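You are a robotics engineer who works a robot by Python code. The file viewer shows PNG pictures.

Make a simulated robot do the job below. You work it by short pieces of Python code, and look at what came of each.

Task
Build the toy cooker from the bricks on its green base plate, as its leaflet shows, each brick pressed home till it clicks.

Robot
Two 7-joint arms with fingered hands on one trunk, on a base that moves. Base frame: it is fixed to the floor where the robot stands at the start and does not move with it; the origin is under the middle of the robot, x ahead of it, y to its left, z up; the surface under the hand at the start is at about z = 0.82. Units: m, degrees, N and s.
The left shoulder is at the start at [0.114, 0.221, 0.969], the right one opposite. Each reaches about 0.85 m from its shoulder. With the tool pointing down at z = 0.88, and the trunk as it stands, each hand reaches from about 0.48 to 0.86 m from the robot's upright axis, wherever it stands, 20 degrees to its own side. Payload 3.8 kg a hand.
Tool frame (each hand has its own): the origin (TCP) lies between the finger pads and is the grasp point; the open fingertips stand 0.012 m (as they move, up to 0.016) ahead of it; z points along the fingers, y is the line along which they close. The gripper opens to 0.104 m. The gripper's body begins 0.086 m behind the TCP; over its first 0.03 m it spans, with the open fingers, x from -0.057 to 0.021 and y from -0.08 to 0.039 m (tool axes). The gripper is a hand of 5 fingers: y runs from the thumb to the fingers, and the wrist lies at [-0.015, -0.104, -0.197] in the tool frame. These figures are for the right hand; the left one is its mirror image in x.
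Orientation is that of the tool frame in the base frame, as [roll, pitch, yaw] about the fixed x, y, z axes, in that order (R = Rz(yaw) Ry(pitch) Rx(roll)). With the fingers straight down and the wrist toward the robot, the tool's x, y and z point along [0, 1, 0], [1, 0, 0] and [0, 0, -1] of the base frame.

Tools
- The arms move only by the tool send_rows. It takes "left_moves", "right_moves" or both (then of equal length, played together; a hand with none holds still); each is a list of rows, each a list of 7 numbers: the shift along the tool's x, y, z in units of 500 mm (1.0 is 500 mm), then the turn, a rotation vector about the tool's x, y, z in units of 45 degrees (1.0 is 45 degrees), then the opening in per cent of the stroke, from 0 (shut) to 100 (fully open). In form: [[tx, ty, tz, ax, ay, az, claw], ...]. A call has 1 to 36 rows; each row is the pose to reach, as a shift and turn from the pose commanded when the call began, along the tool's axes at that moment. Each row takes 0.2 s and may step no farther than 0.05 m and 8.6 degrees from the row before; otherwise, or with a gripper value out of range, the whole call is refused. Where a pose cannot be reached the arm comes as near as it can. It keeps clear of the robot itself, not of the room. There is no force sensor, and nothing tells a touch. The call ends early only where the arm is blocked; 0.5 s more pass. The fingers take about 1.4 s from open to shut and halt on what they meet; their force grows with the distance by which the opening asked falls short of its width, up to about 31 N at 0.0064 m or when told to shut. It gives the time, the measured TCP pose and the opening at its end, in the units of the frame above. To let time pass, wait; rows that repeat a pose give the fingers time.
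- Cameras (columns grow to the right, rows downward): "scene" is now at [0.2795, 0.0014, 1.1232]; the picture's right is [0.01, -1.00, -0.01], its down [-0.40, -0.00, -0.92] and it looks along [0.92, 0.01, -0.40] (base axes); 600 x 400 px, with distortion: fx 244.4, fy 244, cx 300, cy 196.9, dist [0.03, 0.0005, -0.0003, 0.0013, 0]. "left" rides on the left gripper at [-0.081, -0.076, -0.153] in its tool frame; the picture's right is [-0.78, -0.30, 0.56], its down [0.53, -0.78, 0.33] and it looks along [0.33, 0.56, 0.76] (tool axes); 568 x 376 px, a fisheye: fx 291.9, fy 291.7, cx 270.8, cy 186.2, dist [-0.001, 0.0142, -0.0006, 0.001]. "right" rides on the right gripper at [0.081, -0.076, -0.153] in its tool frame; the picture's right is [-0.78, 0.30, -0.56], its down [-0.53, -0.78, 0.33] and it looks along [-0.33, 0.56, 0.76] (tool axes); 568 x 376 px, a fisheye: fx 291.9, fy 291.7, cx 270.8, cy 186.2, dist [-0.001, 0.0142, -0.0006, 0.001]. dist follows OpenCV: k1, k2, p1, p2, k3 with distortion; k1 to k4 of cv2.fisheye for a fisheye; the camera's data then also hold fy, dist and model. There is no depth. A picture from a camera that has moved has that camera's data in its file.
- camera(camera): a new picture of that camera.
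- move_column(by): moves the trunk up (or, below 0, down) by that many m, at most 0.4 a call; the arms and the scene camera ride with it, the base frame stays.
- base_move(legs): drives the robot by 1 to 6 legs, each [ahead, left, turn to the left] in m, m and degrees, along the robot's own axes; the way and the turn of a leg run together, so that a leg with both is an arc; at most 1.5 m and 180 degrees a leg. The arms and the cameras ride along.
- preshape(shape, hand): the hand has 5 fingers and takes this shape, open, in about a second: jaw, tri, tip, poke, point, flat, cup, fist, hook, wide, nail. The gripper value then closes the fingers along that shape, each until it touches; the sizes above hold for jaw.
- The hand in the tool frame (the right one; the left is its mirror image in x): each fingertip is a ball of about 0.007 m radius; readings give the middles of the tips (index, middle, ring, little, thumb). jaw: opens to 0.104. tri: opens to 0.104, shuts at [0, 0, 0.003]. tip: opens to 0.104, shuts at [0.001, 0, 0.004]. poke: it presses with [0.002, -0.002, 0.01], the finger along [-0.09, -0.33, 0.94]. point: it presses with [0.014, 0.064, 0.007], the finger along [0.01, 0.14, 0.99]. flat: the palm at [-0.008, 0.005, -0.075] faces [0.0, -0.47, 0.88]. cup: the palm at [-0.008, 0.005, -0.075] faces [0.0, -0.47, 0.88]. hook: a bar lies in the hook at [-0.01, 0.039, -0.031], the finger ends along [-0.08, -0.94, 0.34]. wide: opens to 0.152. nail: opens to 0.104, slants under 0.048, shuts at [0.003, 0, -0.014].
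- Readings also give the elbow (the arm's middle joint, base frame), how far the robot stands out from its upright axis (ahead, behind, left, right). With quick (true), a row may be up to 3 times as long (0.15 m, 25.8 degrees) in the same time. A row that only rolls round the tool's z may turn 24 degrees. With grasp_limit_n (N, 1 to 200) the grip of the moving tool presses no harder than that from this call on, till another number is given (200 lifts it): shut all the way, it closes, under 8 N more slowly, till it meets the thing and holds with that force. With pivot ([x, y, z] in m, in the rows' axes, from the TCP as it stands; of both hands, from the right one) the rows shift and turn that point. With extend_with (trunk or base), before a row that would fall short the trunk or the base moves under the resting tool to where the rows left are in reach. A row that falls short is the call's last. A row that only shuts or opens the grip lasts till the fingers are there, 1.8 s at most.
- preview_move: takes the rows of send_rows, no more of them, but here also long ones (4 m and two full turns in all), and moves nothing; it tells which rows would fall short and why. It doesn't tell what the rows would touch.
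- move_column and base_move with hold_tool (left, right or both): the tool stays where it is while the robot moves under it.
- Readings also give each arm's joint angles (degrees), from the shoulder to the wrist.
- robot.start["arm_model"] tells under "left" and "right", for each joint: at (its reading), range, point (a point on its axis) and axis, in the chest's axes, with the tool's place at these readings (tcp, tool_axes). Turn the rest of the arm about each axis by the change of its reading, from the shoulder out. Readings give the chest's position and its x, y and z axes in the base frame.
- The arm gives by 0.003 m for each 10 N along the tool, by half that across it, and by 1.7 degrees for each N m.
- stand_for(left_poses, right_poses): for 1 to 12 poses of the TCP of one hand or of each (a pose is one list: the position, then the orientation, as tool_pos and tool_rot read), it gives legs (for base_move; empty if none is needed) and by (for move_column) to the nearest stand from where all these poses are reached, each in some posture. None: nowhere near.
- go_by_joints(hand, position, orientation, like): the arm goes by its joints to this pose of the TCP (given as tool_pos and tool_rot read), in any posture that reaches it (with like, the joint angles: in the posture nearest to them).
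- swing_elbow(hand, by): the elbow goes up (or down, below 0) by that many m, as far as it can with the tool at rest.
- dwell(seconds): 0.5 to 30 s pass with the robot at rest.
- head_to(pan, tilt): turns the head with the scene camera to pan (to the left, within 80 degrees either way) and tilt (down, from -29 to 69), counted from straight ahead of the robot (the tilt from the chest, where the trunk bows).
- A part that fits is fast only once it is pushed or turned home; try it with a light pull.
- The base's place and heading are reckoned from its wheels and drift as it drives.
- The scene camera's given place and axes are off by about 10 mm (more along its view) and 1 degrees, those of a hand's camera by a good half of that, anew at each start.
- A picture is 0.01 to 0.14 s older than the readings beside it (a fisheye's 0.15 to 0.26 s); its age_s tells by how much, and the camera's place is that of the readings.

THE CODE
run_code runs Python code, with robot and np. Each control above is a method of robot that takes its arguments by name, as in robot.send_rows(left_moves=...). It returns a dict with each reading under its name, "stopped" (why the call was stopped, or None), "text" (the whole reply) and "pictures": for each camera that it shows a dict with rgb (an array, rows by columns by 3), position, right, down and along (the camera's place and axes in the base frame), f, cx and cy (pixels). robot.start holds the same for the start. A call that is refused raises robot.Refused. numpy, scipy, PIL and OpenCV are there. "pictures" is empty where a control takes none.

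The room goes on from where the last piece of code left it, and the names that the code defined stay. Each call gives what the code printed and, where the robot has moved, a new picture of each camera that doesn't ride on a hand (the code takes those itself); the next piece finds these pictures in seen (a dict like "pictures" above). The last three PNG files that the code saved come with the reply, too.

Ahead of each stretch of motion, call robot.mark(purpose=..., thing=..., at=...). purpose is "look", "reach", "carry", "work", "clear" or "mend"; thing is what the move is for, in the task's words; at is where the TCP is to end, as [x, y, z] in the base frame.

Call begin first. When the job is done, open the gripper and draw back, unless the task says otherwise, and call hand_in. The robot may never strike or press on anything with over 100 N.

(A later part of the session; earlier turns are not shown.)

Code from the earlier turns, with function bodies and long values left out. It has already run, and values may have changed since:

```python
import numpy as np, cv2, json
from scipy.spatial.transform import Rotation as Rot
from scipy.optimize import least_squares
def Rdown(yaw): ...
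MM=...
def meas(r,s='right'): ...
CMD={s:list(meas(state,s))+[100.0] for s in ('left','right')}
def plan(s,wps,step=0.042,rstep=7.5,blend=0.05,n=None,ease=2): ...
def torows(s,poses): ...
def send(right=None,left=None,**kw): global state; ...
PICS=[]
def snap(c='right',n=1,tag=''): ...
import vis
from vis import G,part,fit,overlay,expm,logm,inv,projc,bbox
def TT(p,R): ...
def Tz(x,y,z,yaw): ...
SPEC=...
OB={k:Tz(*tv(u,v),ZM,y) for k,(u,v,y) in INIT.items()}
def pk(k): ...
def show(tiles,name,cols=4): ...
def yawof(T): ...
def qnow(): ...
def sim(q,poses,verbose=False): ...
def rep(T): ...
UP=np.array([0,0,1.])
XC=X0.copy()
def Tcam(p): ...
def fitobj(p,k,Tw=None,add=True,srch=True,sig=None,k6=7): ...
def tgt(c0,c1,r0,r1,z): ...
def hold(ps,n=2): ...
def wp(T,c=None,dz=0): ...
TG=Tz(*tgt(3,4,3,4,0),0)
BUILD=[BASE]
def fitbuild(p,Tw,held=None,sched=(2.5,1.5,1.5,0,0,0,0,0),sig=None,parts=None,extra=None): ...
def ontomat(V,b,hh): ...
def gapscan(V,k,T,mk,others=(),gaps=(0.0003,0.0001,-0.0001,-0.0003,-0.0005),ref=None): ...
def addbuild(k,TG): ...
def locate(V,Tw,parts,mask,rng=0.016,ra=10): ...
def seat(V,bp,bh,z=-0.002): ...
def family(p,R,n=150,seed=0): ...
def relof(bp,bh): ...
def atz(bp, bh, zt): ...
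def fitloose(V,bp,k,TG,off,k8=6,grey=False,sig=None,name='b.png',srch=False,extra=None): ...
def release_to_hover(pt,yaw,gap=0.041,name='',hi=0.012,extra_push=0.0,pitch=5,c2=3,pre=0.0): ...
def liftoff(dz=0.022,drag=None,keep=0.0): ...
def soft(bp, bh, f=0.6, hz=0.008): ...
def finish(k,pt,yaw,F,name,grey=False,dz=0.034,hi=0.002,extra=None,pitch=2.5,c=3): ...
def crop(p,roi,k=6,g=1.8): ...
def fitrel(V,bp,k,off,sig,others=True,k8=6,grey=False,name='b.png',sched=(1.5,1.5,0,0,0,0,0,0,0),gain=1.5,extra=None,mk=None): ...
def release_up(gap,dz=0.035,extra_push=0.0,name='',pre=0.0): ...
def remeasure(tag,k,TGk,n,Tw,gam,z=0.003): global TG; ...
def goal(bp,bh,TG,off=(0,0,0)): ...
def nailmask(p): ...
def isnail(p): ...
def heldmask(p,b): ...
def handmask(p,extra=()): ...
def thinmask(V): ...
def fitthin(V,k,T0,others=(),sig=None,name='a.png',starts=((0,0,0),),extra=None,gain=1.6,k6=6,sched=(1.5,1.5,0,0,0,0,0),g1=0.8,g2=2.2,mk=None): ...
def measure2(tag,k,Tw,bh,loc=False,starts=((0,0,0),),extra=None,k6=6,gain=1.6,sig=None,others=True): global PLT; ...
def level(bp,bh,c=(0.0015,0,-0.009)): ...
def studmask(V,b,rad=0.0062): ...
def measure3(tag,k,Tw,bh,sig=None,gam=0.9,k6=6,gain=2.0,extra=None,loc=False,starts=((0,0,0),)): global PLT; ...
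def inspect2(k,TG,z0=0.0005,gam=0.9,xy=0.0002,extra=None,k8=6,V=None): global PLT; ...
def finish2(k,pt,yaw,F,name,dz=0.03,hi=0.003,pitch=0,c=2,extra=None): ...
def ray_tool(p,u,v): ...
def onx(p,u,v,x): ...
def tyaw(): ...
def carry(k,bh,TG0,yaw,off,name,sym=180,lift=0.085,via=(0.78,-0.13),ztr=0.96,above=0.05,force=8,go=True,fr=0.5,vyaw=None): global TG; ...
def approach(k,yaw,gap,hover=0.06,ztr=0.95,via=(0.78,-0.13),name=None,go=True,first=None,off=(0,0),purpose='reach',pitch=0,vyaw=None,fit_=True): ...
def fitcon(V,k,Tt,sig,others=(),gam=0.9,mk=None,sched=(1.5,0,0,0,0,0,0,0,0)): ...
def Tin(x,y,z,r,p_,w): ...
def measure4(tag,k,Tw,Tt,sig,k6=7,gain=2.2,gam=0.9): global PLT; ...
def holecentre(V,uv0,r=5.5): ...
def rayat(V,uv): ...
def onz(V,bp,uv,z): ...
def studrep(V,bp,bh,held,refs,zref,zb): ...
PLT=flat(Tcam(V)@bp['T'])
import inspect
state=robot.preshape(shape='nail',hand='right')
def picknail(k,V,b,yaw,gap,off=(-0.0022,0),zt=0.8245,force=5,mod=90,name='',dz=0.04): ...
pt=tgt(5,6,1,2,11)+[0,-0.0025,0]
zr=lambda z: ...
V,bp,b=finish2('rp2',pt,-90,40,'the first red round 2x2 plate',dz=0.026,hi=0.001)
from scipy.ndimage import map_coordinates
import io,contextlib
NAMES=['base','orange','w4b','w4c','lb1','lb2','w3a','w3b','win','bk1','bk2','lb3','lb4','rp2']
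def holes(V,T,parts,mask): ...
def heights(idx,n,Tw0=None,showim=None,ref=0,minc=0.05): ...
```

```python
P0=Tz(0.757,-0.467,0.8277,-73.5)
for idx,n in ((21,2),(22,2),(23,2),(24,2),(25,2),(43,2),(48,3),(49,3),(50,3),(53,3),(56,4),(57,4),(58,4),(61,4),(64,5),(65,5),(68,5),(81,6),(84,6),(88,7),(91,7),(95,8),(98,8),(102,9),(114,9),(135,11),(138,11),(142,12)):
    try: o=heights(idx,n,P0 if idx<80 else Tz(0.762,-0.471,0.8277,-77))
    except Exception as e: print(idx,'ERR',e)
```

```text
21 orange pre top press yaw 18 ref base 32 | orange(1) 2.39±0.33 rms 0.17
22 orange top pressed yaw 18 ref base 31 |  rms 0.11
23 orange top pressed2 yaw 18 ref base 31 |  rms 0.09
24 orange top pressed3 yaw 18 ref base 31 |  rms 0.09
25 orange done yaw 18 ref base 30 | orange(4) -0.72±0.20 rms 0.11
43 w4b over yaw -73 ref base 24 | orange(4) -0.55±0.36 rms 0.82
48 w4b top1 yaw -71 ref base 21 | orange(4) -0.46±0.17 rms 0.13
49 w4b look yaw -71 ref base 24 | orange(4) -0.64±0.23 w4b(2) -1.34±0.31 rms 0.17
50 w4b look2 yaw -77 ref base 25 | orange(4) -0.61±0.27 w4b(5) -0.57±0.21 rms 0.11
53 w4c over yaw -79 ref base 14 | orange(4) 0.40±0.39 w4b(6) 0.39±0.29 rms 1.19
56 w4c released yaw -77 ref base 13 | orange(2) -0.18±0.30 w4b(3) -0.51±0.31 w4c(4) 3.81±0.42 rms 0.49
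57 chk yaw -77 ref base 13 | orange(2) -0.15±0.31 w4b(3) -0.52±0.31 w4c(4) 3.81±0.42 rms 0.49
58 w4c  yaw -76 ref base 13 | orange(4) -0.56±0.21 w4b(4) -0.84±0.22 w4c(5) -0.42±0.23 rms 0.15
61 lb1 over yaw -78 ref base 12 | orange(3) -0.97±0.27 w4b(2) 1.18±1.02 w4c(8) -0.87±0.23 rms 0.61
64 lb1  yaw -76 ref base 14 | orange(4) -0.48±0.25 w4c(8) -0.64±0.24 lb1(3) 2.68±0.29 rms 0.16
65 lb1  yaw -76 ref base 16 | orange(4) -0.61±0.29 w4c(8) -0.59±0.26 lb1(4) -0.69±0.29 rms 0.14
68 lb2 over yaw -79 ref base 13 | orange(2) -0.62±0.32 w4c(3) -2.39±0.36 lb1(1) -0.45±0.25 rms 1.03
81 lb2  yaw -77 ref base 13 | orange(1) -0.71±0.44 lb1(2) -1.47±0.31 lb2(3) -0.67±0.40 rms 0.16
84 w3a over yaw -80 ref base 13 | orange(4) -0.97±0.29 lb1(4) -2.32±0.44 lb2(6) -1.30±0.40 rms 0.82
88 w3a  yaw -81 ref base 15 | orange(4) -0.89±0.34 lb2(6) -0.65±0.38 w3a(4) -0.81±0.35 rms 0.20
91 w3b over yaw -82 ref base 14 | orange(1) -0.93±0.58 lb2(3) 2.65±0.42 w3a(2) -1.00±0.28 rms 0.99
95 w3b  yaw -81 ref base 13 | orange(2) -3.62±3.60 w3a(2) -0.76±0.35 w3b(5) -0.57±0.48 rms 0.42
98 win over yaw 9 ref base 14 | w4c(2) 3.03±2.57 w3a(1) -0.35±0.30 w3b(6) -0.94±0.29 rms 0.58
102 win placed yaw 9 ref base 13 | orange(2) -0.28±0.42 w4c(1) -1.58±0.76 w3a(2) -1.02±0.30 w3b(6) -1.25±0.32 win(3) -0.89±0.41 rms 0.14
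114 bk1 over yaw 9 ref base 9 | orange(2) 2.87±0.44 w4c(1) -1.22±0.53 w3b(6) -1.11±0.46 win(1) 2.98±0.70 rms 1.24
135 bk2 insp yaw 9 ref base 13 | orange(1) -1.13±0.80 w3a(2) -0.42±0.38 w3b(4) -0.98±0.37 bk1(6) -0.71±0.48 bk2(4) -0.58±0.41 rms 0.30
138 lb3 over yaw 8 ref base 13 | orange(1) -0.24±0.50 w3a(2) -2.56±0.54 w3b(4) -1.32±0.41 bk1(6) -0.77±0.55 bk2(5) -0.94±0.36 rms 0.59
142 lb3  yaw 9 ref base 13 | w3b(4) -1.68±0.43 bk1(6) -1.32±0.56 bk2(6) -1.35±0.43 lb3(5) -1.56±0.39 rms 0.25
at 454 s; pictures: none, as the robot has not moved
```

```python
approach('rp1',-79.1,0.042,name='the second red round 2x2 plate',off=(-0.003,0),hover=0.035,via=(0.78,-0.25),ztr=0.96,vyaw=-80,go=False)
p=OB['rp1'][:3,3].copy();p[2]=0.8245
ps=hold(plan('right',[(np.r_[CMD['right'][0][:2],0.96],Rdown(-80),40),(np.r_[0.78,-0.25,0.97],Rdown(-80),40),(p+0.08*UP,Rdown(-79),40),(p,Rdown(-79),40)],blend=0.07))
q_,txt=sim(qnow(),ps,True);print(txt);print(np.degrees(MM['right']['rg']).round())
print(robot.preview_move(right_moves=torows('right',ps[:36]))['text'])
```

```text
18 bad 0 minelbow 1.072 margin 1 end elbow [ 0.651 -0.212  1.177] q [ -58  146   55   90   93 -102  155]
every row is in reach
True [ 117.  116.  -97.  108.   48. -104.   92.] [ 0.4086 -0.4867  1.0712]
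True [ 118.  115.  -94.  108.   48. -106.   90.] [ 0.4118 -0.4863  1.0725]
True [ 119.  112.  -93.  111.   50. -111.   94.] [ 0.428  -0.4838  1.0764]
True [ 115.  108.  -91.  114.   54. -114.  101.] [ 0.4461 -0.4801  1.0872]
True [  97.  104.  -76.  115.   60. -114.  110.] [ 0.4653 -0.4743  1.113 ]
True [  68.  100.  -50.  116.   66. -114.  117.] [ 0.4883 -0.4632  1.1355]
True [  28.  100.  -11.  116.   71. -114.  125.] [ 0.5134 -0.447   1.1547]
True [  -1.  106.   14.  115.   79. -111.  132.] [ 0.5365 -0.4233  1.1843]
True [ -12.  116.   22.  113.   86. -106.  138.] [ 0.5566 -0.3907  1.2173]
True [ -21.  123.   27.  111.   91. -102.  142.] [ 0.5761 -0.3557  1.2355]
True [ -28.  130.   32.  108.   95. -100.  146.] [ 0.5939 -0.3194  1.2443]
True [-34. 137.  36. 103.  99. -98. 148.] [ 0.6088 -0.2822  1.2465]
True [-39. 144.  39.  98. 101. -97. 150.] [ 0.6207 -0.2448  1.2433]
True [ -49.  146.   48.   93.   98. -100.  153.] [ 0.6378 -0.2209  1.2143]
True [ -59.  146.   56.   89.   92. -102.  155.] [ 0.6518 -0.2111  1.1736]
True [ -63.  146.   57.   88.   89. -101.  156.] [ 0.6558 -0.2088  1.1558]
False [ -65.  146.   57.   88.   88. -100.  156.] [ 0.657  -0.2081  1.1489]
False [ -65.  146.   57.   88.   88. -100.  156.] [ 0.657  -0.2081  1.1489]
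False [ -65.  146.   57.   88.   88. -100.  156.] [ 0.657  -0.2081  1.1489]
bad 3 minelbow 1.071 margin 1 end elbow [ 0.657 -0.208  1.149] q [ -65  146   57   88   88 -100  156]
[[ -66.  170.]
 [ -23.  147.]
 [-147.  147.]
 [   2.  144.]
 [-164.  164.]
 [-115.  115.]
 [-172.  172.]]
every row is in reach
right fingertips at the last pose, as now bent (base frame): [[0.803, -0.029, 0.838], [0.788, -0.018, 0.872], [0.772, -0.018, 0.88], [0.761, -0.019, 0.886], [0.798, -0.011, 0.84]]
at 454 s; pictures: scene
```

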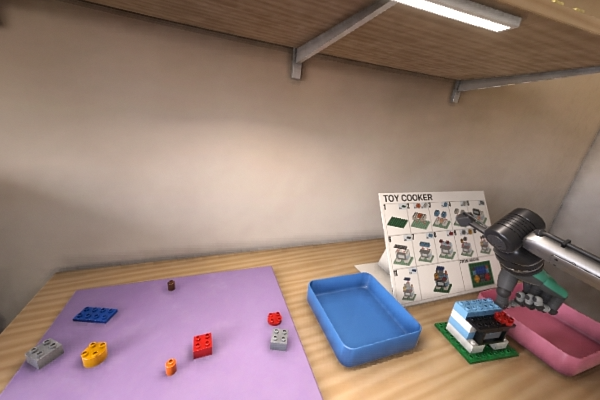

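```python
for vy,via in ((-55,(0.80,-0.27)),(-45,(0.80,-0.27)),(-35,(0.80,-0.27)),(-50,(0.84,-0.29)),(-60,(0.84,-0.29))):
    print(vy,via,end=' ');approach('rp1',-79.1,0.042,off=(-0.003,0),hover=0.035,via=via,ztr=0.95,vyaw=vy,go=False)
```

```text
-55 (0.8, -0.27) 18 bad 0 minelbow 1.072 margin 1 end elbow [ 0.657 -0.227  1.137] q [ 111   38 -110   90   83 -110  155]
every row is in reach
-45 (0.8, -0.27) 18 bad 0 minelbow 1.072 margin 1 end elbow [ 0.658 -0.227  1.135] q [ 111   39 -109   90   83 -111  155]
every row is in reach
-35 (0.8, -0.27) 18 bad 0 minelbow 1.072 margin 1 end elbow [ 0.658 -0.227  1.134] q [ 111   39 -109   90   82 -111  155]
every row is in reach
-50 (0.84, -0.29) 18 bad 0 minelbow 1.072 margin 1 end elbow [ 0.658 -0.227  1.135] q [ 111   38 -109   90   83 -111  155]
every row is in reach
-60 (0.84, -0.29) 18 bad 0 minelbow 1.072 margin 1 end elbow [ 0.657 -0.227  1.137] q [ 111   38 -110   90   83 -110  155]
every row is in reach
at 454 s; pictures: scene
```

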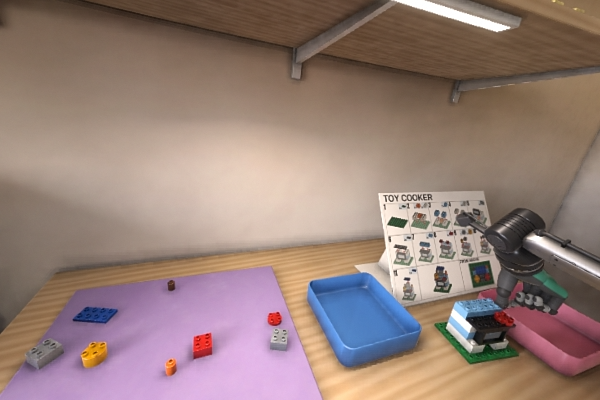

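```python
V,b=approach('rp1',-79.1,0.042,name='the second red round 2x2 plate',off=(-0.003,0),hover=0.035,via=(0.81,-0.27),ztr=0.95,vyaw=-48)
print(V['tips'])
```

```text
18 bad 0 minelbow 1.072 margin 1 end elbow [ 0.658 -0.227  1.135] q [ 111   39 -109   90   83 -111  155]
every row is in reach
right t 458.5 pos [ 0.7943 -0.0214  0.8674] err mm [ 0.2  0.2 -0.1] rot err [-0. -0. -0.] w 0.0437 elbow [0.6526, -0.2192, 1.1569] q [115.8, 36.7, -116.7, 89.8, 87.1, -106.5, 155.0]
rp1 world [795.7 -20.4 829.9] [ 0.25 -0.02 11.47] tool [ 2.7 -0.4 36.7] [-179.77    0.06   -0.49] cost 0.282 step 0.0
[[ 0.0008  0.0291 -0.0142]
 [-0.009  -0.0044 -0.0472]
 [-0.0245 -0.0078 -0.0549]
 [-0.0357 -0.0072 -0.0614]
 [ 0.001  -0.0287 -0.0148]]
at 458 s; pictures: scene, a.png
```

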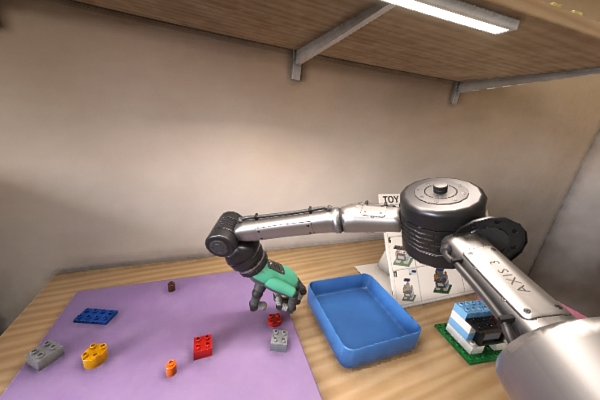

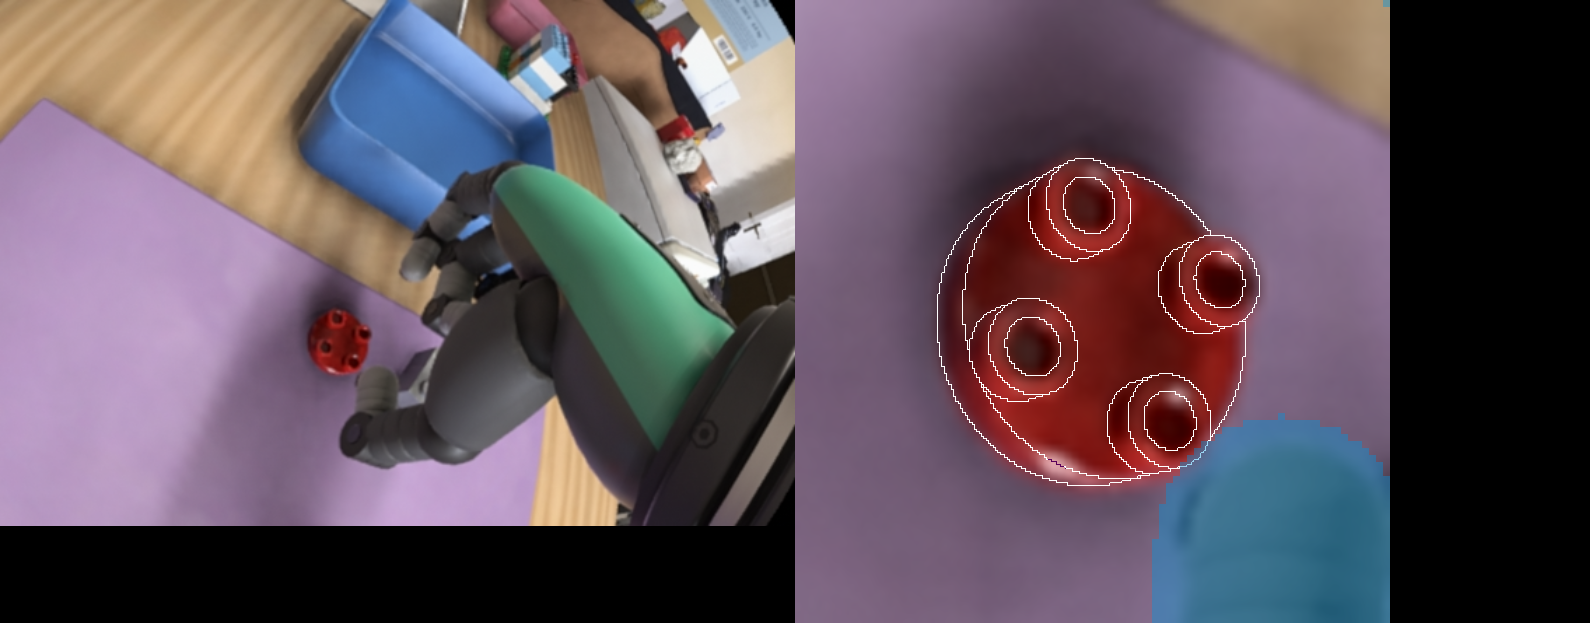

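```python
Vl,Tt=picknail('rp1',V,b,-79,0.042,off=(-0.0026,0),name='the second red round 2x2 plate')
Tt[2,3]=-0.004
bh=fitthin(Vl,'rp1',inv(XC)@Tt,g1=1.0,g2=None,starts=((0,0,0),(0.002,0,0.001)),gain=1.3)
for vy in (-48,-35): carry('rp1',bh,Tz(*tgt(1,2,1,2,10),0),yawof(PLT),off=(0,-0.003,0.012),name='',sym=90,via=(0.81,-0.25),lift=0.05,ztr=0.955,above=0.025,force=5,vyaw=vy,go=False)
```

```text
grasp at [ 0.7946 -0.0203  0.8245] -78.6
right t 461.6 pos [ 0.7957 -0.0188  0.8257] err mm [1.1 1.5 1.2] rot err [0.   0.   0.02] w 0.0263 elbow [0.6573, -0.2111, 1.1366] q [111.2, 35.4, -117.4, 88.0, 84.4, -103.0, 155.9]
[[0.002, 0.0207, -0.0135], [0.0019, -0.0224, -0.0147]]
right t 463.1 pos [ 0.7955 -0.0199  0.8653] err mm [0.9 0.4 0.8] rot err [-0.02  0.1   0.02] w 0.0254 elbow [0.653, -0.2216, 1.1535] q [116.6, 36.5, -117.1, 89.8, 87.3, -106.3, 154.6]
[[0.0034, 0.0204, -0.0129], [0.0019, -0.0224, -0.0147]]
   [ 2.   0.7 -2. ] [-177.92   -1.53    0.03] 0.362
   [ 2.   0.8 -2. ] [-177.84   -1.29    0.08] 0.356
held rp1 g1 tool [ 2.   0.8 -2. ] [-177.84   -1.29    0.08] cost 0.356 sd [ 0.31  0.37  0.53 11.7   9.99  6.94]
17 bad 0 minelbow 1.064 margin 1 end elbow [ 0.412 -0.485  1.064] q [ 120  116 -105  119   46 -108  105]
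every row is in reach
18 bad 0 minelbow 1.047 margin 1 end elbow [ 0.412 -0.484  1.056] q [ 123  116 -107  119   45 -109  104]
every row is in reach
at 463 s; pictures: scene, a.png
```

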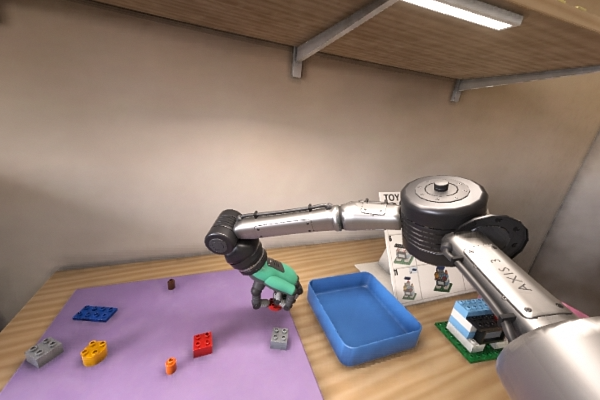

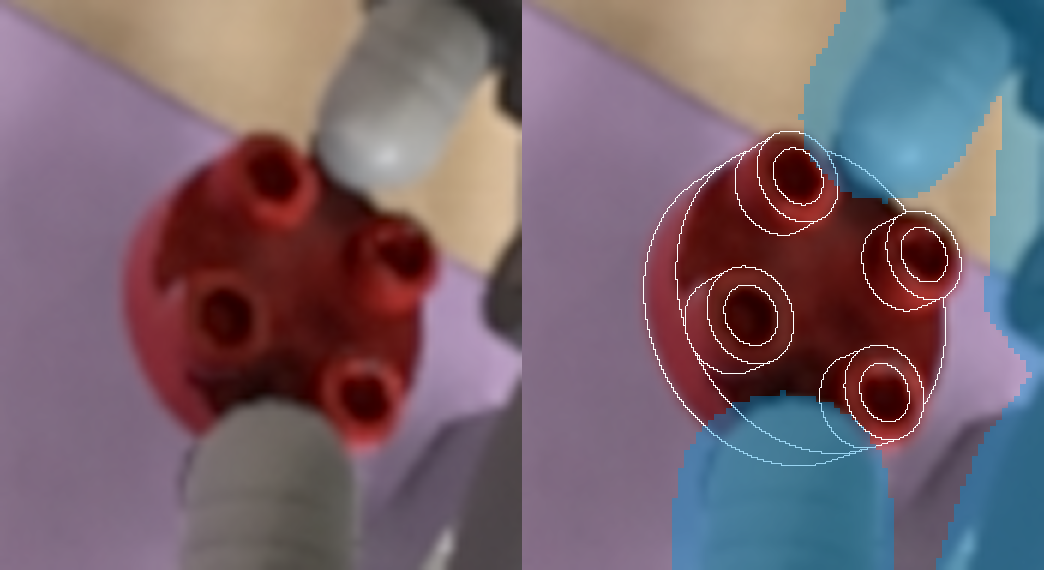

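```python
Tt=XC@bh['T'];Rn=Rot.from_euler('xyz',[180,-3.5,0],degrees=True).as_matrix()
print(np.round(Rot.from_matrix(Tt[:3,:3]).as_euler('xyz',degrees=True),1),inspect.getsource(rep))
Rn=Rot.from_rotvec([0,np.radians(-2),0]).as_matrix()@Rot.from_rotvec([np.radians(-2),0,0]).as_matrix()@Tt[:3,:3]
Tn=TT([0.0018,0.0,-0.003],Rn);print(rep(Tt),rep(Tn))
bh=dict(bh,T=inv(XC)@Tn)
r=carry('rp1',bh,Tz(*tgt(1,2,1,2,10),0),yawof(PLT),off=(0,-0.003,0.013),name='the second red round 2x2 plate',sym=90,via=(0.81,-0.25),lift=0.05,ztr=0.955,above=0.025,force=5,vyaw=-46)
V,bp,bh=measure3('rp1 over','rp1',PLT,bh,loc=True,gam=1.0,gain=1.6,starts=((0,0,0),(0.001,0,0.001)))
```

```text
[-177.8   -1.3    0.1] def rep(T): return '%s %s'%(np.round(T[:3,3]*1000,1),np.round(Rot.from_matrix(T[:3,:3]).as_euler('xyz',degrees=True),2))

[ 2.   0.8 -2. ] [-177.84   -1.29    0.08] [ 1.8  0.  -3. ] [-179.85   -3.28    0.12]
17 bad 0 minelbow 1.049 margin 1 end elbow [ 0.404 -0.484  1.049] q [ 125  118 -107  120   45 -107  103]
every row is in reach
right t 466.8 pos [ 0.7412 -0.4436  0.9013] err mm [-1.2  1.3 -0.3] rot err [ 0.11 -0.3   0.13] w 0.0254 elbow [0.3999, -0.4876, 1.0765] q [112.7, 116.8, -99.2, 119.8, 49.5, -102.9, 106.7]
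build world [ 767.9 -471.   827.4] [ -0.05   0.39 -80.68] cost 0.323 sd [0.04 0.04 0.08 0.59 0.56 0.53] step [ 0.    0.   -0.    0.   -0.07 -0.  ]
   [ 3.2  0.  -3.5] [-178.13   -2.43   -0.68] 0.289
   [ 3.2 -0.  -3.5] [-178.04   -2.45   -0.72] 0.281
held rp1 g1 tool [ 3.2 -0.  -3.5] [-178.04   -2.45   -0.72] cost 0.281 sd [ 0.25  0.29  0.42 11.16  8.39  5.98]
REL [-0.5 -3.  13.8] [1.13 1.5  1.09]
at 467 s; pictures: scene, b.png
```

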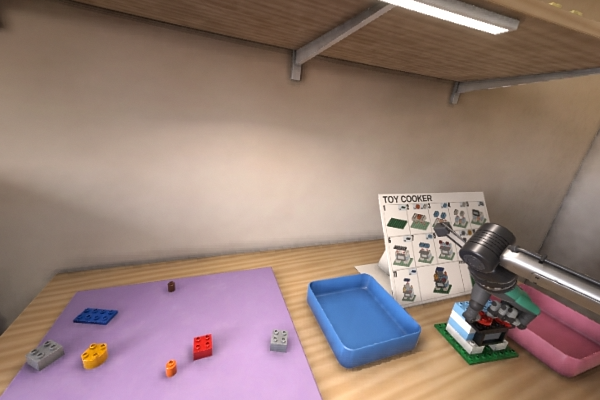

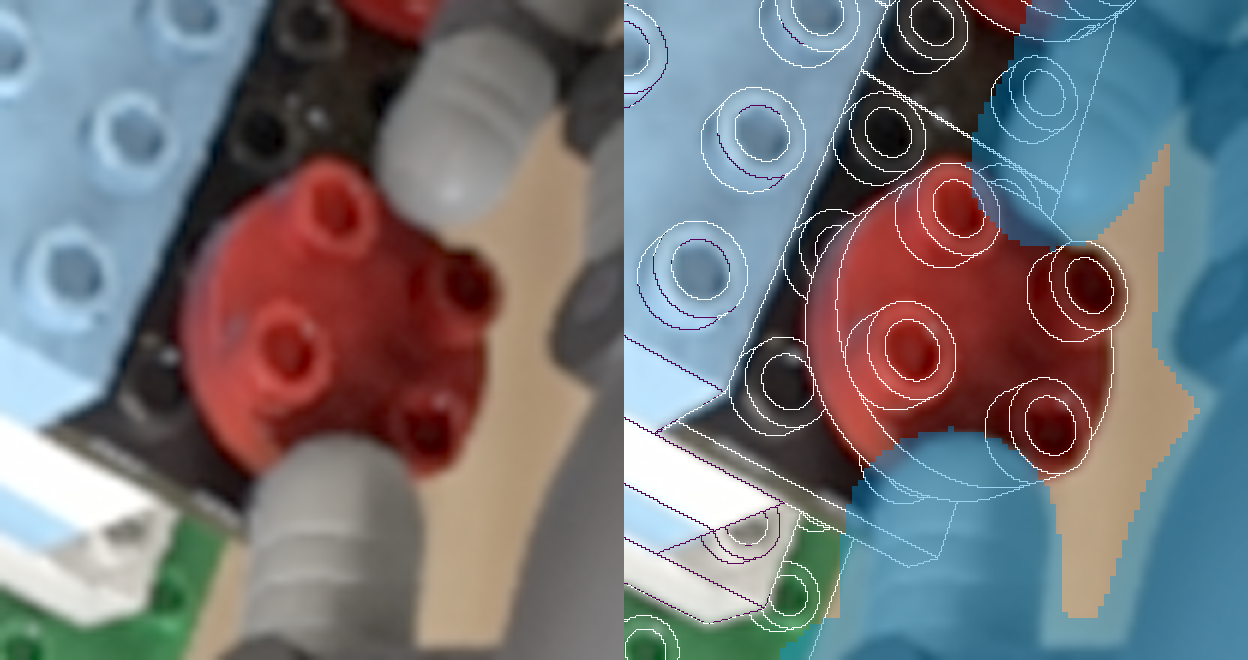

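```python
Tg=goal(bp,bh,TG,(0,-0.0012,0.0055));Tp=goal(bp,bh,TG,(0,-0.0025,0.008));Tw=Tcam(V)@bp['T'];c=0
ps=hold(plan('right',[wp(Tp,c)],step=0.006,rstep=3,ease=1)+[(Tg[:3,3],Tg[:3,:3],c)])
print(robot.preview_move(right_moves=torows('right',ps))['text'].split('\n')[0])
send(ps)
V,bp,bh=measure3('rp1 near','rp1',Tw,bh,gam=1.0,gain=1.6,starts=((0,0,0),(0.001,0,0.001)));print(V['tips'][[0,4]])
```

```text
every row is in reach
right t 467.8 pos [ 0.744  -0.4449  0.8927] err mm [ 0.   1.1 -0.6] rot err [ 0.08 -0.02 -0.08] w 0.0242 elbow [0.411, -0.4867, 1.0833] q [111.6, 114.8, -100.5, 118.6, 48.6, -103.7, 108.9]
build world [ 768.5 -473.1  826.4] [  0.08   0.24 -80.73] cost 0.292 sd [0.04 0.04 0.07 0.55 0.51 0.48] step [ 0.   -0.   -0.   -0.02  0.    0.02]
   [ 3.8 -0.7 -3.4] [179.93  -3.11   1.6 ] 0.281
   [ 3.8 -0.7 -3.5] [179.86  -3.06   1.58] 0.274
held rp1 g1 tool [ 3.8 -0.7 -3.5] [179.86  -3.06   1.58] cost 0.274 sd [ 0.27  0.33  0.5  12.09  8.68  5.7 ]
REL [-0.5 -0.5  5.6] [-0.89 -1.93 -2.59]
[[ 0.0025  0.0189 -0.0143]
 [ 0.0025 -0.0223 -0.014 ]]
at 468 s; pictures: scene, b.png
```

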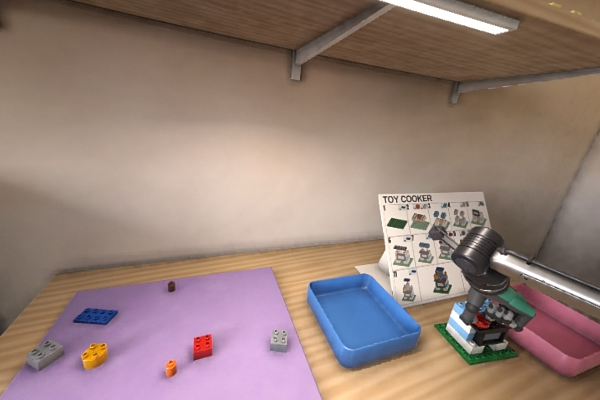

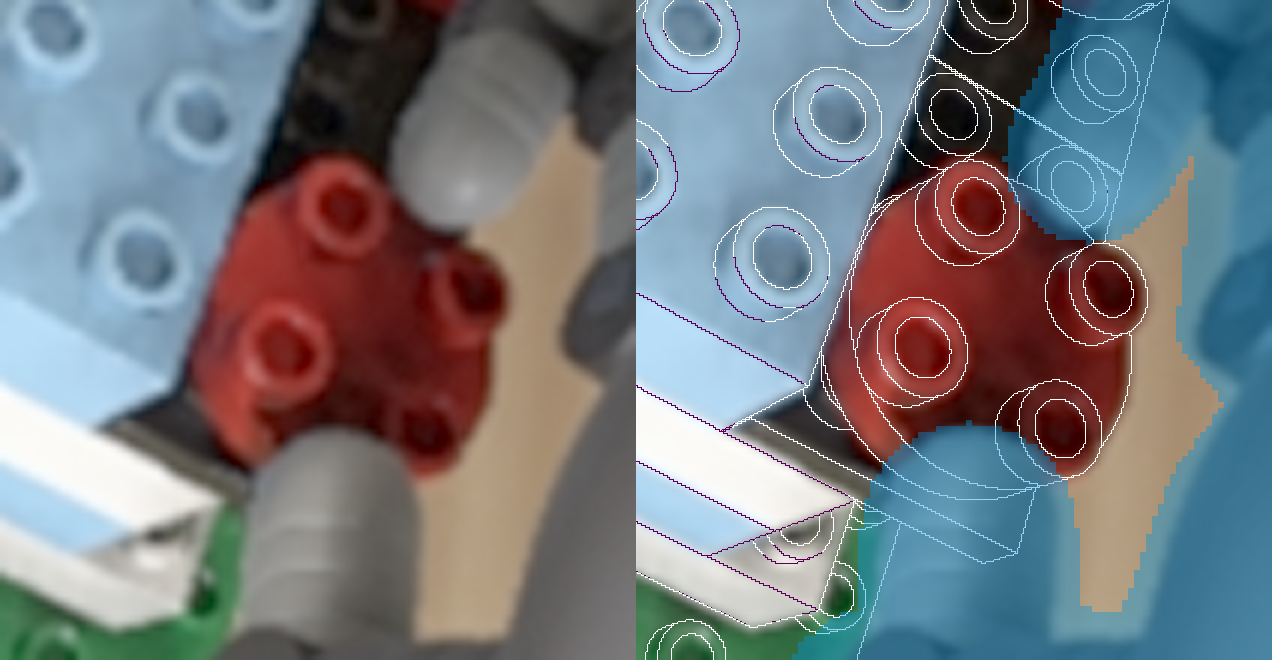

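```python
def holefit(V,bp,bh,k,mask=None,sig=(2,2,1.5,30,30,60),pr=True,minc=0.05):
    mk=(thinmask(V) if isnail(V) else heldmask(V,None)) if mask is None else mask
    H=[h for h in holes(V,bh['T'],pk(k),mk) if h[3]>minc]
    hp_=dict(pk(k)[0]);Trel=inv(bp['T'])@bh['T'];roi=bbox(V,bh['T'],pk(k),3);lab=vis.render(V,[bh],roi)[1][1::3,1::3];s=np.zeros((376,568),np.uint8);s[roi[1]:roi[3],roi[0]:roi[2]]=lab>0
    HB=[h for h in holes(V,bp['T'],BUILD,mk|(cv2.dilate(s,np.ones((5,5),np.uint8))>0)) if h[3]>minc]
    X=np.array([h[1] for h in HB]);U=np.array([h[2] for h in HB]);X[np.array([h[0] for h in HB])==0,2]+=0.0005
    def f(x):
        T=bp['T']@expm(x*1e-3);return np.r_[(projc(V,X@T[:3,:3].T+T[:3,3])-U).ravel()/0.2,x[3:5]/5]
    s1=least_squares(f,np.zeros(6),loss='cauchy');Tb=bp['T']@expm(s1.x*1e-3)
    X2=np.array([h[1] for h in H]);U2=np.array([h[2] for h in H])
    def f2(x):
        T=bh['T']@expm(x*1e-3);return np.r_[(projc(V,X2@T[:3,:3].T+T[:3,3])-U2).ravel()/0.2,x/np.array(sig)]
    s2=least_squares(f2,np.zeros(6),loss='soft_l1');Th=bh['T']@expm(s2.x*1e-3)
    bp2=dict(bp,T=Tb);bh2=dict(bh,T=Th);rel=relof(bp2,bh2)
    d=inv(Tb)[:3,3]-(inv(Tb)@Th@np.array([0,0,SPEC[k][2]*G['hp']+G['hs'],1]))[:3];d=d/d[2]
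    if pr: print('HOLES n',len(HB),len(H),'REL',rep(rel),'per mm higher',np.round(d[:2],2),'res',np.round(s2.fun[:-6]*0.2,2))
    return bp2,bh2
o=holefit(V,bp,bh,'rp1')
o=holefit(V,bp,bh,'rp1',sig=(2,2,0.3,8,8,60))
```

```text
HOLES n 27 3 REL [-0.8 -0.6  6.9] [-3.57 -2.42 -3.34] per mm higher [-0.58  0.5 ] res [-0.14 -0.05  0.11  0.06  0.01 -0.01]
HOLES n 27 3 REL [ 0.1 -0.8  5. ] [-1.14 -2.1  -2.93] per mm higher [-0.58  0.5 ] res [-1.05  0.02  0.    0.13  0.27 -0.15]
at 468 s; pictures: none, as the robot has not moved
```

```python
def seat2(V,bp,bh,z=0.0,dyaw=0,off=(0,0),n0=2):
    rel=inv(bp['T']@TG)@bh['T'];zp=rel[2,3];b2=dict(bh,T=bh['T']@Tz(0,0,0,-dyaw))
    Tg=goal(bp,b2,TG,(off[0],off[1],z));Tw=Tcam(V)@bp['T'];c=CMD['right'][2]
    send(hold([(Tg[:3,3]+UP*(zz-z),Tg[:3,:3],c) for zz in [zp]*n0+[zp-0.001,(zp+0.001)/2,0.002,(0.002+z)/2,z]]));return Tw
BT=np.array([-0.00035,0.0006,0])
robot.mark(purpose='work',thing='set the second red round 2x2 plate on its studs',at=[float(x) for x in goal(bp,bh,TG,(0,0,0))[:3,3]])
Tw=seat2(V,bp,bh,z=0.0,dyaw=0.2)
V,bp,bh=measure3('rp1 seat','rp1',Tw,bh,gam=1.0,gain=1.6,starts=((0,0,0),(0,0,-0.002)));print(V['tips'][[0,4]]);o=holefit(V,bp,bh,'rp1')
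```

```text
right t 469.7 pos [ 0.7442 -0.4467  0.89  ] err mm [-0.2  0.3  2.4] rot err [ 0.07 -0.48 -0.2 ] w 0.026 elbow [0.3975, -0.4889, 1.0807] q [111.6, 117.1, -100.3, 119.1, 49.0, -99.9, 106.2]
build world [ 768.7 -473.9  827.2] [  0.02   0.42 -80.56] cost 0.298 sd [0.04 0.04 0.07 0.55 0.51 0.51] step [-0.   -0.    0.   -0.01 -0.02  0.01]
   [ 4.4 -0.1 -3.8] [178.85  -2.49   0.79] 0.274
   [ 4.4 -0.1 -3.9] [178.79  -2.52   0.79] 0.277
held rp1 g1 tool [ 4.4 -0.1 -3.8] [178.85  -2.49   0.79] cost 0.274 sd [ 0.29  0.33  0.52 11.66  8.57  6.  ]
REL [ 0.4 -0.   2.6] [ 0.95 -1.34  0.78]
[[ 0.0026  0.0196 -0.0147]
 [ 0.0033 -0.0226 -0.0148]]
HOLES n 26 3 REL [ 0.8 -0.6  2.3] [-1.51 -1.12 -0.09] per mm higher [-0.56  0.44] res [-0.09 -0.    0.07 -0.03  0.01  0.03]
at 470 s; pictures: scene, b.png
```

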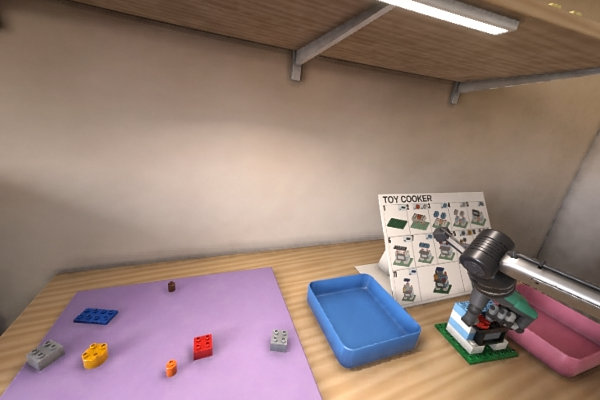

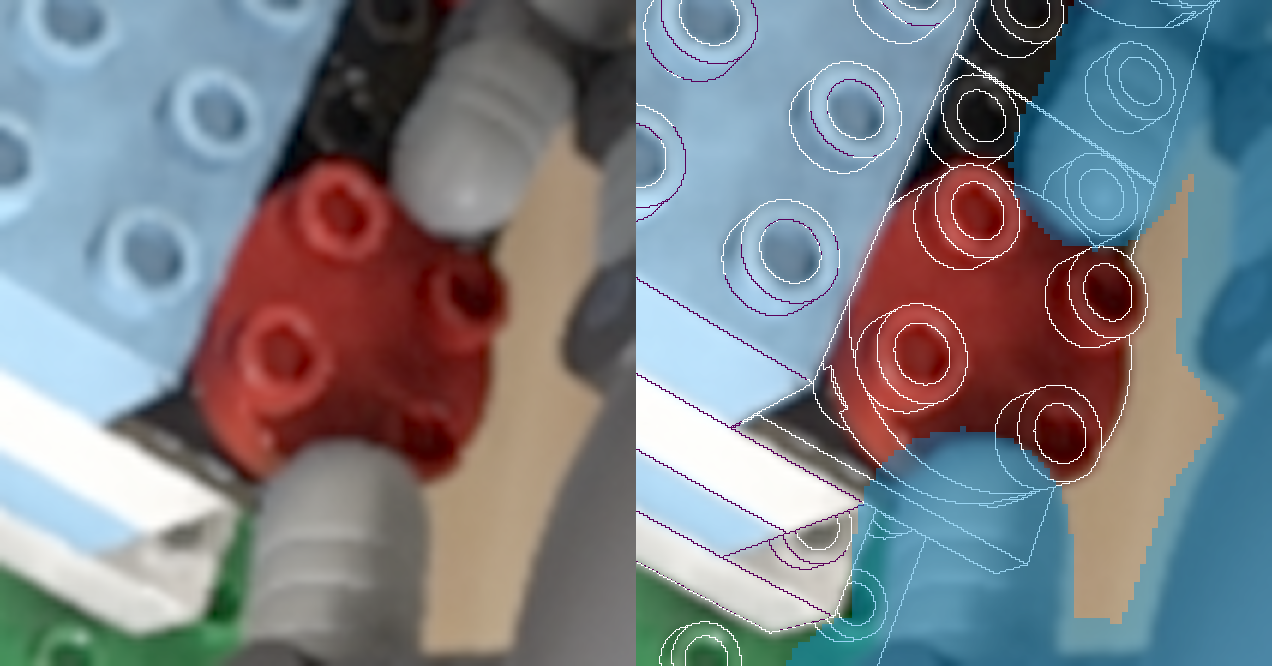

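```python
CONT=-0.011;pt=tgt(1,2,1,2,11)+[0,-0.0025,0]
r=release_to_hover(pt,-90,gap=0.040,name='the second red round 2x2 plate',pitch=0,c2=2,hi=0.018)
V,bp,b=inspect2('rp1',TG,z0=0.0025,gam=1.0,xy=0.0006);print(V['tips'][[0,4]]);o=holefit(V,bp,b,'rp1',sig=(0.5,0.5,3,20,20,30))
```

```text
right t 473.4 pos [ 0.7472 -0.4451  0.9082] err mm [ 2.   0.2 -0.6] rot err [ 0.31 -0.05 -0.14] w 0.0137 elbow [0.4186, -0.4843, 1.0844] q [111.4, 113.7, -97.0, 116.4, 51.9, -105.8, 104.7]
build world [ 768.8 -474.4  827.1] [  0.04   0.36 -80.66] cost 0.301 sd [0.04 0.05 0.08 0.6  0.58 0.52] step [-0.    0.   -0.    0.02 -0.01  0.02]
REL rp1 [0.2 0.1 3. ] [0.55 1.36 0.13] cost 0.368 sd [ 0.31  0.36  0.57 15.79 14.08  4.43] tool [ 2.7  1.  14.1] [-178.71    0.55   -0.1 ]
corner gaps mm [([-16.0, -32.0], 2.5), ([-48.0, -32.0], 3.2), ([-16.0, -0.0], 2.8), ([-48.0, -0.0], 3.5)]
[[ 0.0027  0.0109 -0.0129]
 [ 0.0016 -0.0171 -0.0144]]
HOLES n 28 2 REL [ 0.5 -0.3  2.1] [ 0.81 -0.11 -0.09] per mm higher [-0.5   0.47] res [-0.07  0.05  0.06 -0.08]
at 474 s; pictures: scene, b.png
```

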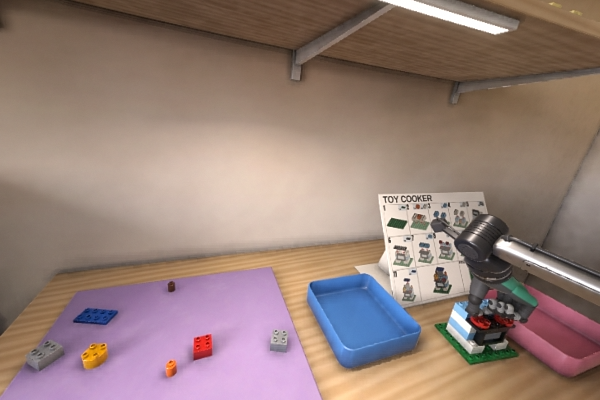

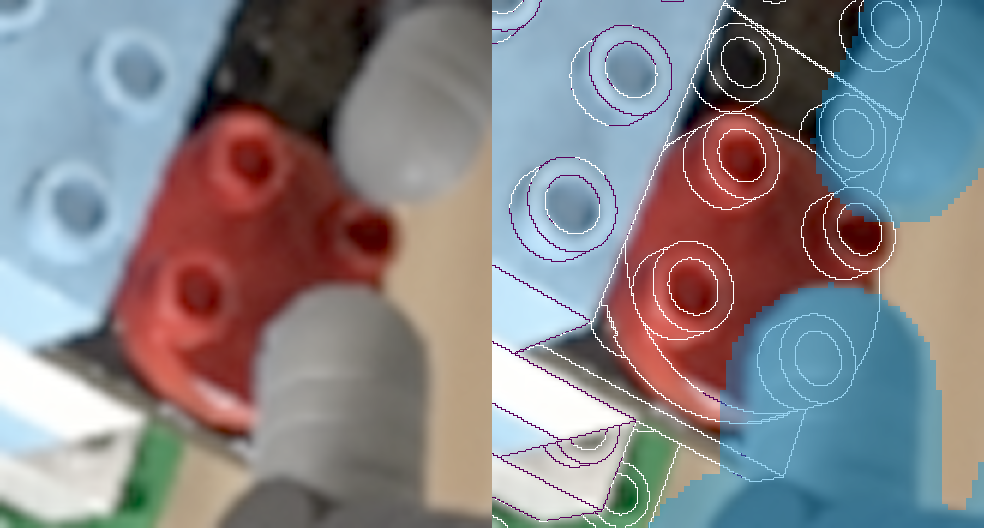

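```python
V,bp,b=finish2('rp1',pt,-90,38,'the second red round 2x2 plate',dz=0.026,hi=0.004);print(V['tips'][[0,4]])
o=holefit(V,bp,b,'rp1',sig=(0.2,0.2,3,10,10,10))
addbuild('rp1',TG);NAMES.append('rp1');o=heights(len(PICS)-1,len(BUILD))
```

```text
right t 475.8 pos [ 0.7452 -0.446   0.8896] err mm [-0.1 -0.1 10.3] rot err [-0.2  -0.64 -0.24] w 0.0043 elbow [0.4197, -0.4842, 1.0814] q [110.9, 114.0, -99.8, 116.5, 50.6, -103.0, 106.9]
press: tcp over nominal contact mm [-0.1 -0.1 -1.1] [[0.004, 0.0058, -0.0169], [-0.008, -0.0043, -0.0517], [0.0036, -0.0045, -0.0181]]
right t 477.5 pos [ 0.7467 -0.4467  0.9168] err mm [ 1.5 -0.7  1.2] rot err [ 0.1   0.02 -0.04] w 0.0022 elbow [0.4155, -0.4849, 1.0845] q [111.4, 113.7, -95.2, 116.5, 52.3, -106.9, 103.9]
build world [ 770.7 -474.3  827. ] [ -0.04   0.31 -80.64] cost 0.313 sd [0.04 0.05 0.08 0.64 0.61 0.56] step [-0.    0.    0.    0.01 -0.1   0.  ]
REL rp1 [-0.  -0.1 -0.1] [-0.67  0.25  0.03] cost 0.407 sd [ 0.17  0.18  0.45 13.69 16.46  4.38] tool [ 4.   0.3 24.5] [-179.66   -0.74   -0.06]
corner gaps mm [([-16.0, -32.0], 0.1), ([-48.0, -32.0], 0.2), ([-16.0, -0.0], -0.3), ([-48.0, -0.0], -0.2)]
[[ 0.0036  0.009  -0.013 ]
 [ 0.0028 -0.0091 -0.0151]]
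HOLES n 28 2 REL [ 0.5 -0.3 -1.1] [-0.44  0.09 -0.05] per mm higher [-0.47  0.43] res [-0.1  -0.03  0.04 -0.09]
164 rp1 insp yaw -81 ref base 13 | bk1(1) -1.07±0.41 bk2(1) -0.80±0.37 lb3(6) -0.80±0.31 lb4(6) -0.73±0.44 rp2(2) -0.60±0.32 rp1(2) -1.00±0.44 rms 0.16
at 478 s; pictures: scene, b.png
```

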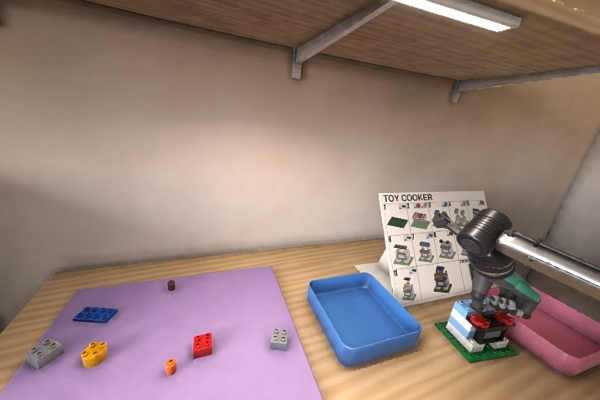

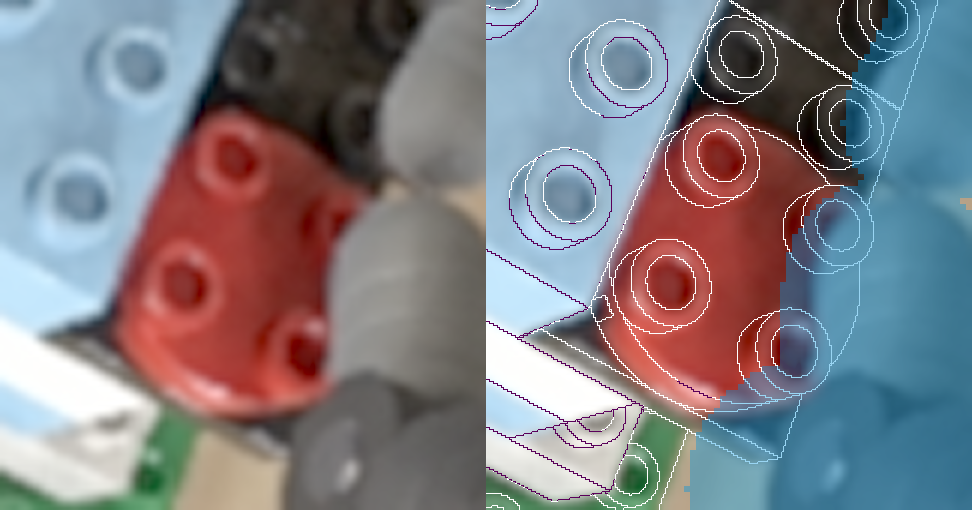

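```python
PLT[2,3]=0.8277
for yaw,vy,via in ((-3.8,-30,(0.78,-0.16)),(-3.8,-20,(0.78,-0.16))):
    approach('yel',yaw,0.1025,off=(0,0),hover=0.055,via=via,ztr=0.965,vyaw=vy,go=False)
p=OB['yel'][:3,3].copy();p[2]=0.847
ps=hold(plan('right',[(np.r_[CMD['right'][0][:2],0.96],Rdown(-80),40),(np.r_[0.78,-0.16,0.97],Rdown(-25),40),(p+0.08*UP,Rdown(-3.8),40),(p,Rdown(-3.8),40)],blend=0.07))
print(sim(qnow(),ps)[1],robot.preview_move(right_moves=torows('right',ps[:36]))['text'].split('\n')[0])
```

```text
24 bad 0 minelbow 1.084 margin 2 end elbow [ 0.621 -0.051  1.111] q [103   3 -96  73  58 -93 102]
every row is in reach
25 bad 0 minelbow 1.084 margin 3 end elbow [ 0.621 -0.051  1.111] q [103   3 -96  73  58 -93 102]
every row is in reach
bad 0 minelbow 1.084 margin 3 end elbow [ 0.62  -0.048  1.092] q [100   3 -99  72  55 -90 104] every row is in reach
at 478 s; pictures: scene
```

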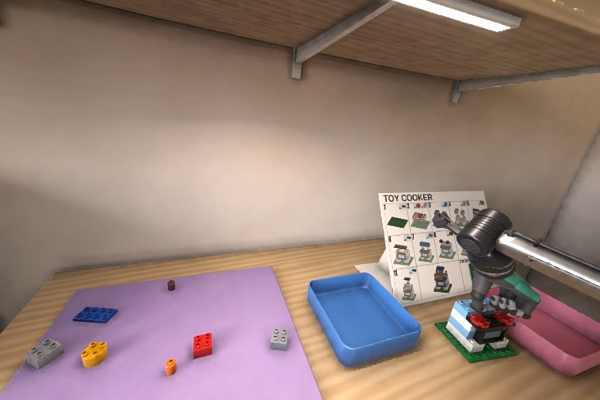

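```python
def approach2(k,yaw,shape,name,**kw):
    global state
    V,_=approach(k,yaw,0.10249,name=name,fit_=False,**kw)
    state=robot.preshape(shape=shape,hand='right');CMD['right'][2]=100.0
    V=snap(n=3,tag=k+' hover2');print('pose change mm',np.round((meas(state)[0]-CMD['right'][0])*1000,1))
    b,t=fitobj(V,k);show([cv2.resize(V['rgb'],None,fx=1.4,fy=1.4),t],'a.png',2)
    return V,b
V,b=approach2('yel',-3.8,'tri','the yellow round 2x2 brick',off=(0,0),hover=0.055,via=(0.78,-0.16),ztr=0.965,vyaw=-28)
print(V['tips'])
```

```text
24 bad 0 minelbow 1.084 margin 2 end elbow [ 0.621 -0.051  1.111] q [103   3 -96  73  58 -93 102]
every row is in reach
right t 482.5 pos [0.7131 0.2868 0.8877] err mm [-0.9  1.3  0.2] rot err [-0.01 -0.2  -0.1 ] w 0.0929 elbow [0.6203, -0.0517, 1.0965] q [100.4, 3.4, -92.4, 73.5, 53.5, -94.9, 100.6]
pose change mm [-0.5  1.1  0.3]
yel world [713.7 285.2 831. ] [-0.2  -0.24 -3.78] tool [-0.   0.6 55.8] [179.73   0.13  89.94] cost 0.282 step 0.0
[[ 0.0089  0.059   0.0024]
 [-0.0089  0.0555  0.0043]
 [-0.0243 -0.0072 -0.0544]
 [-0.0364 -0.0077 -0.0609]
 [-0.0004 -0.0593  0.001 ]]
at 487 s; pictures: scene, a.png
```

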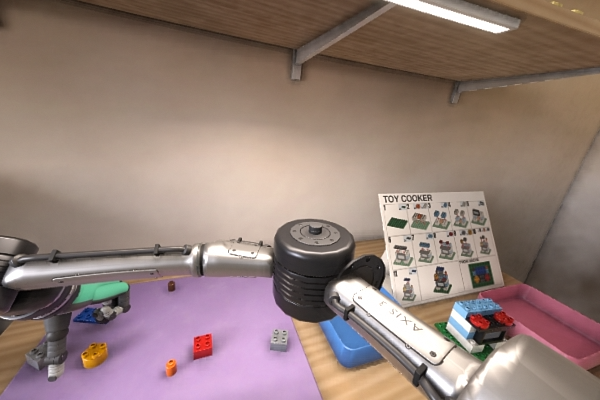

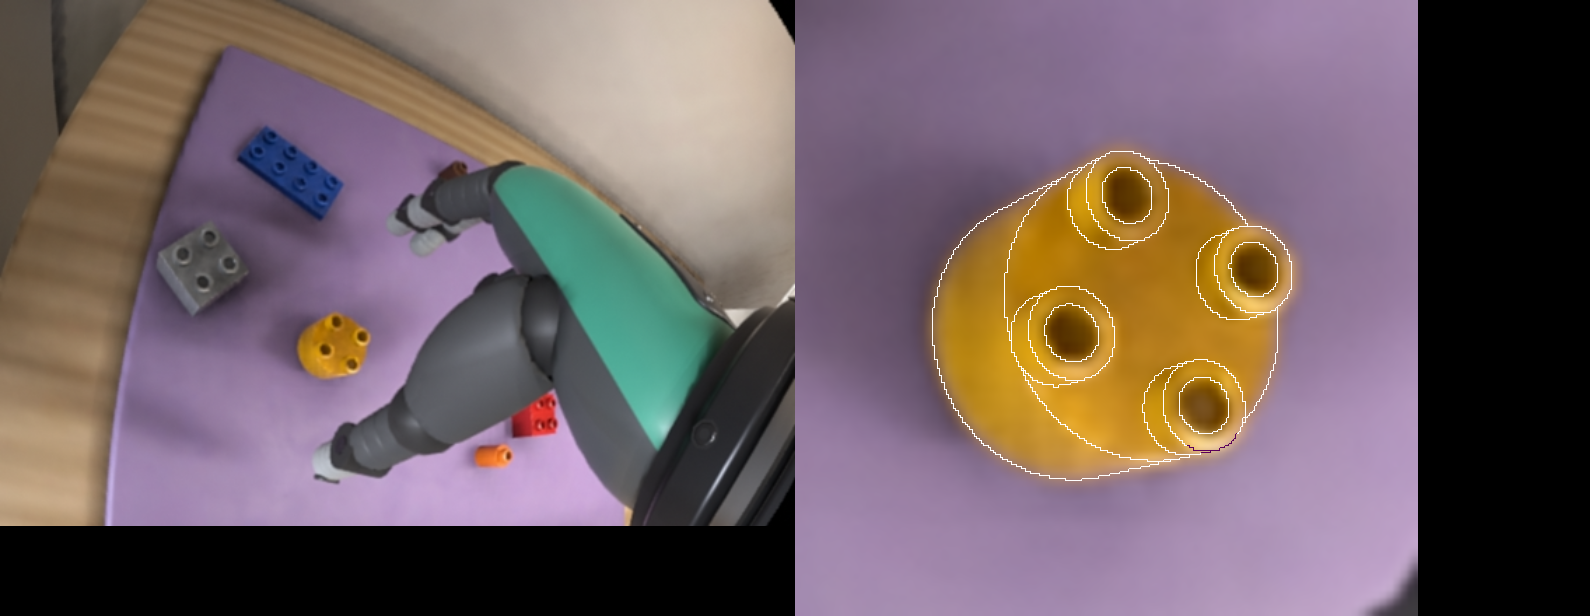

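```python
tl=[]
for k in ('grey2','blue','o11'):
    b_,t_=fitobj(V,k,add=False,k6=5);T_=ontomat(V,b_,SPEC[k][2]*G['hp']);print('  ->',rep(T_),'was',rep(OB[k]));OB[k]=T_;tl.append(t_)
show(tl,'c.png')
```

```text
grey2 world [719.  364.5 831.3] [  0.26  -0.19 -26.31] tool [79.5  0.6 55.5] [-179.85    0.12  112.47] cost 0.204 step 0.02
  -> [719.6 364.9 832.5] [  0.     0.   -26.26] was [718.7 364.6 832.5] [  0.    0.  -25.7]
blue world [806.  345.3 831.3] [ 0.13  0.   83.65] tool [66.2 88.7 55.6] [-179.77   -0.08    2.51] cost 0.135 step 0.01
  -> [806.2 345.9 832.5] [ 0.   0.  83.7] was [806.5 345.  832.5] [ 0.  0. 84.]
o11 world [687.4 150.4 830.7] [-0.02  0.22 12.14] tool [-136.2  -16.6   55.8] [179.94  -0.34  74.02] cost 0.389 step 0.08
  -> [688.1 151.8 832.5] [ 0.    0.   12.18] was [687.7 152.  832.5] [0. 0. 0.]
at 487 s; pictures: c.png
```

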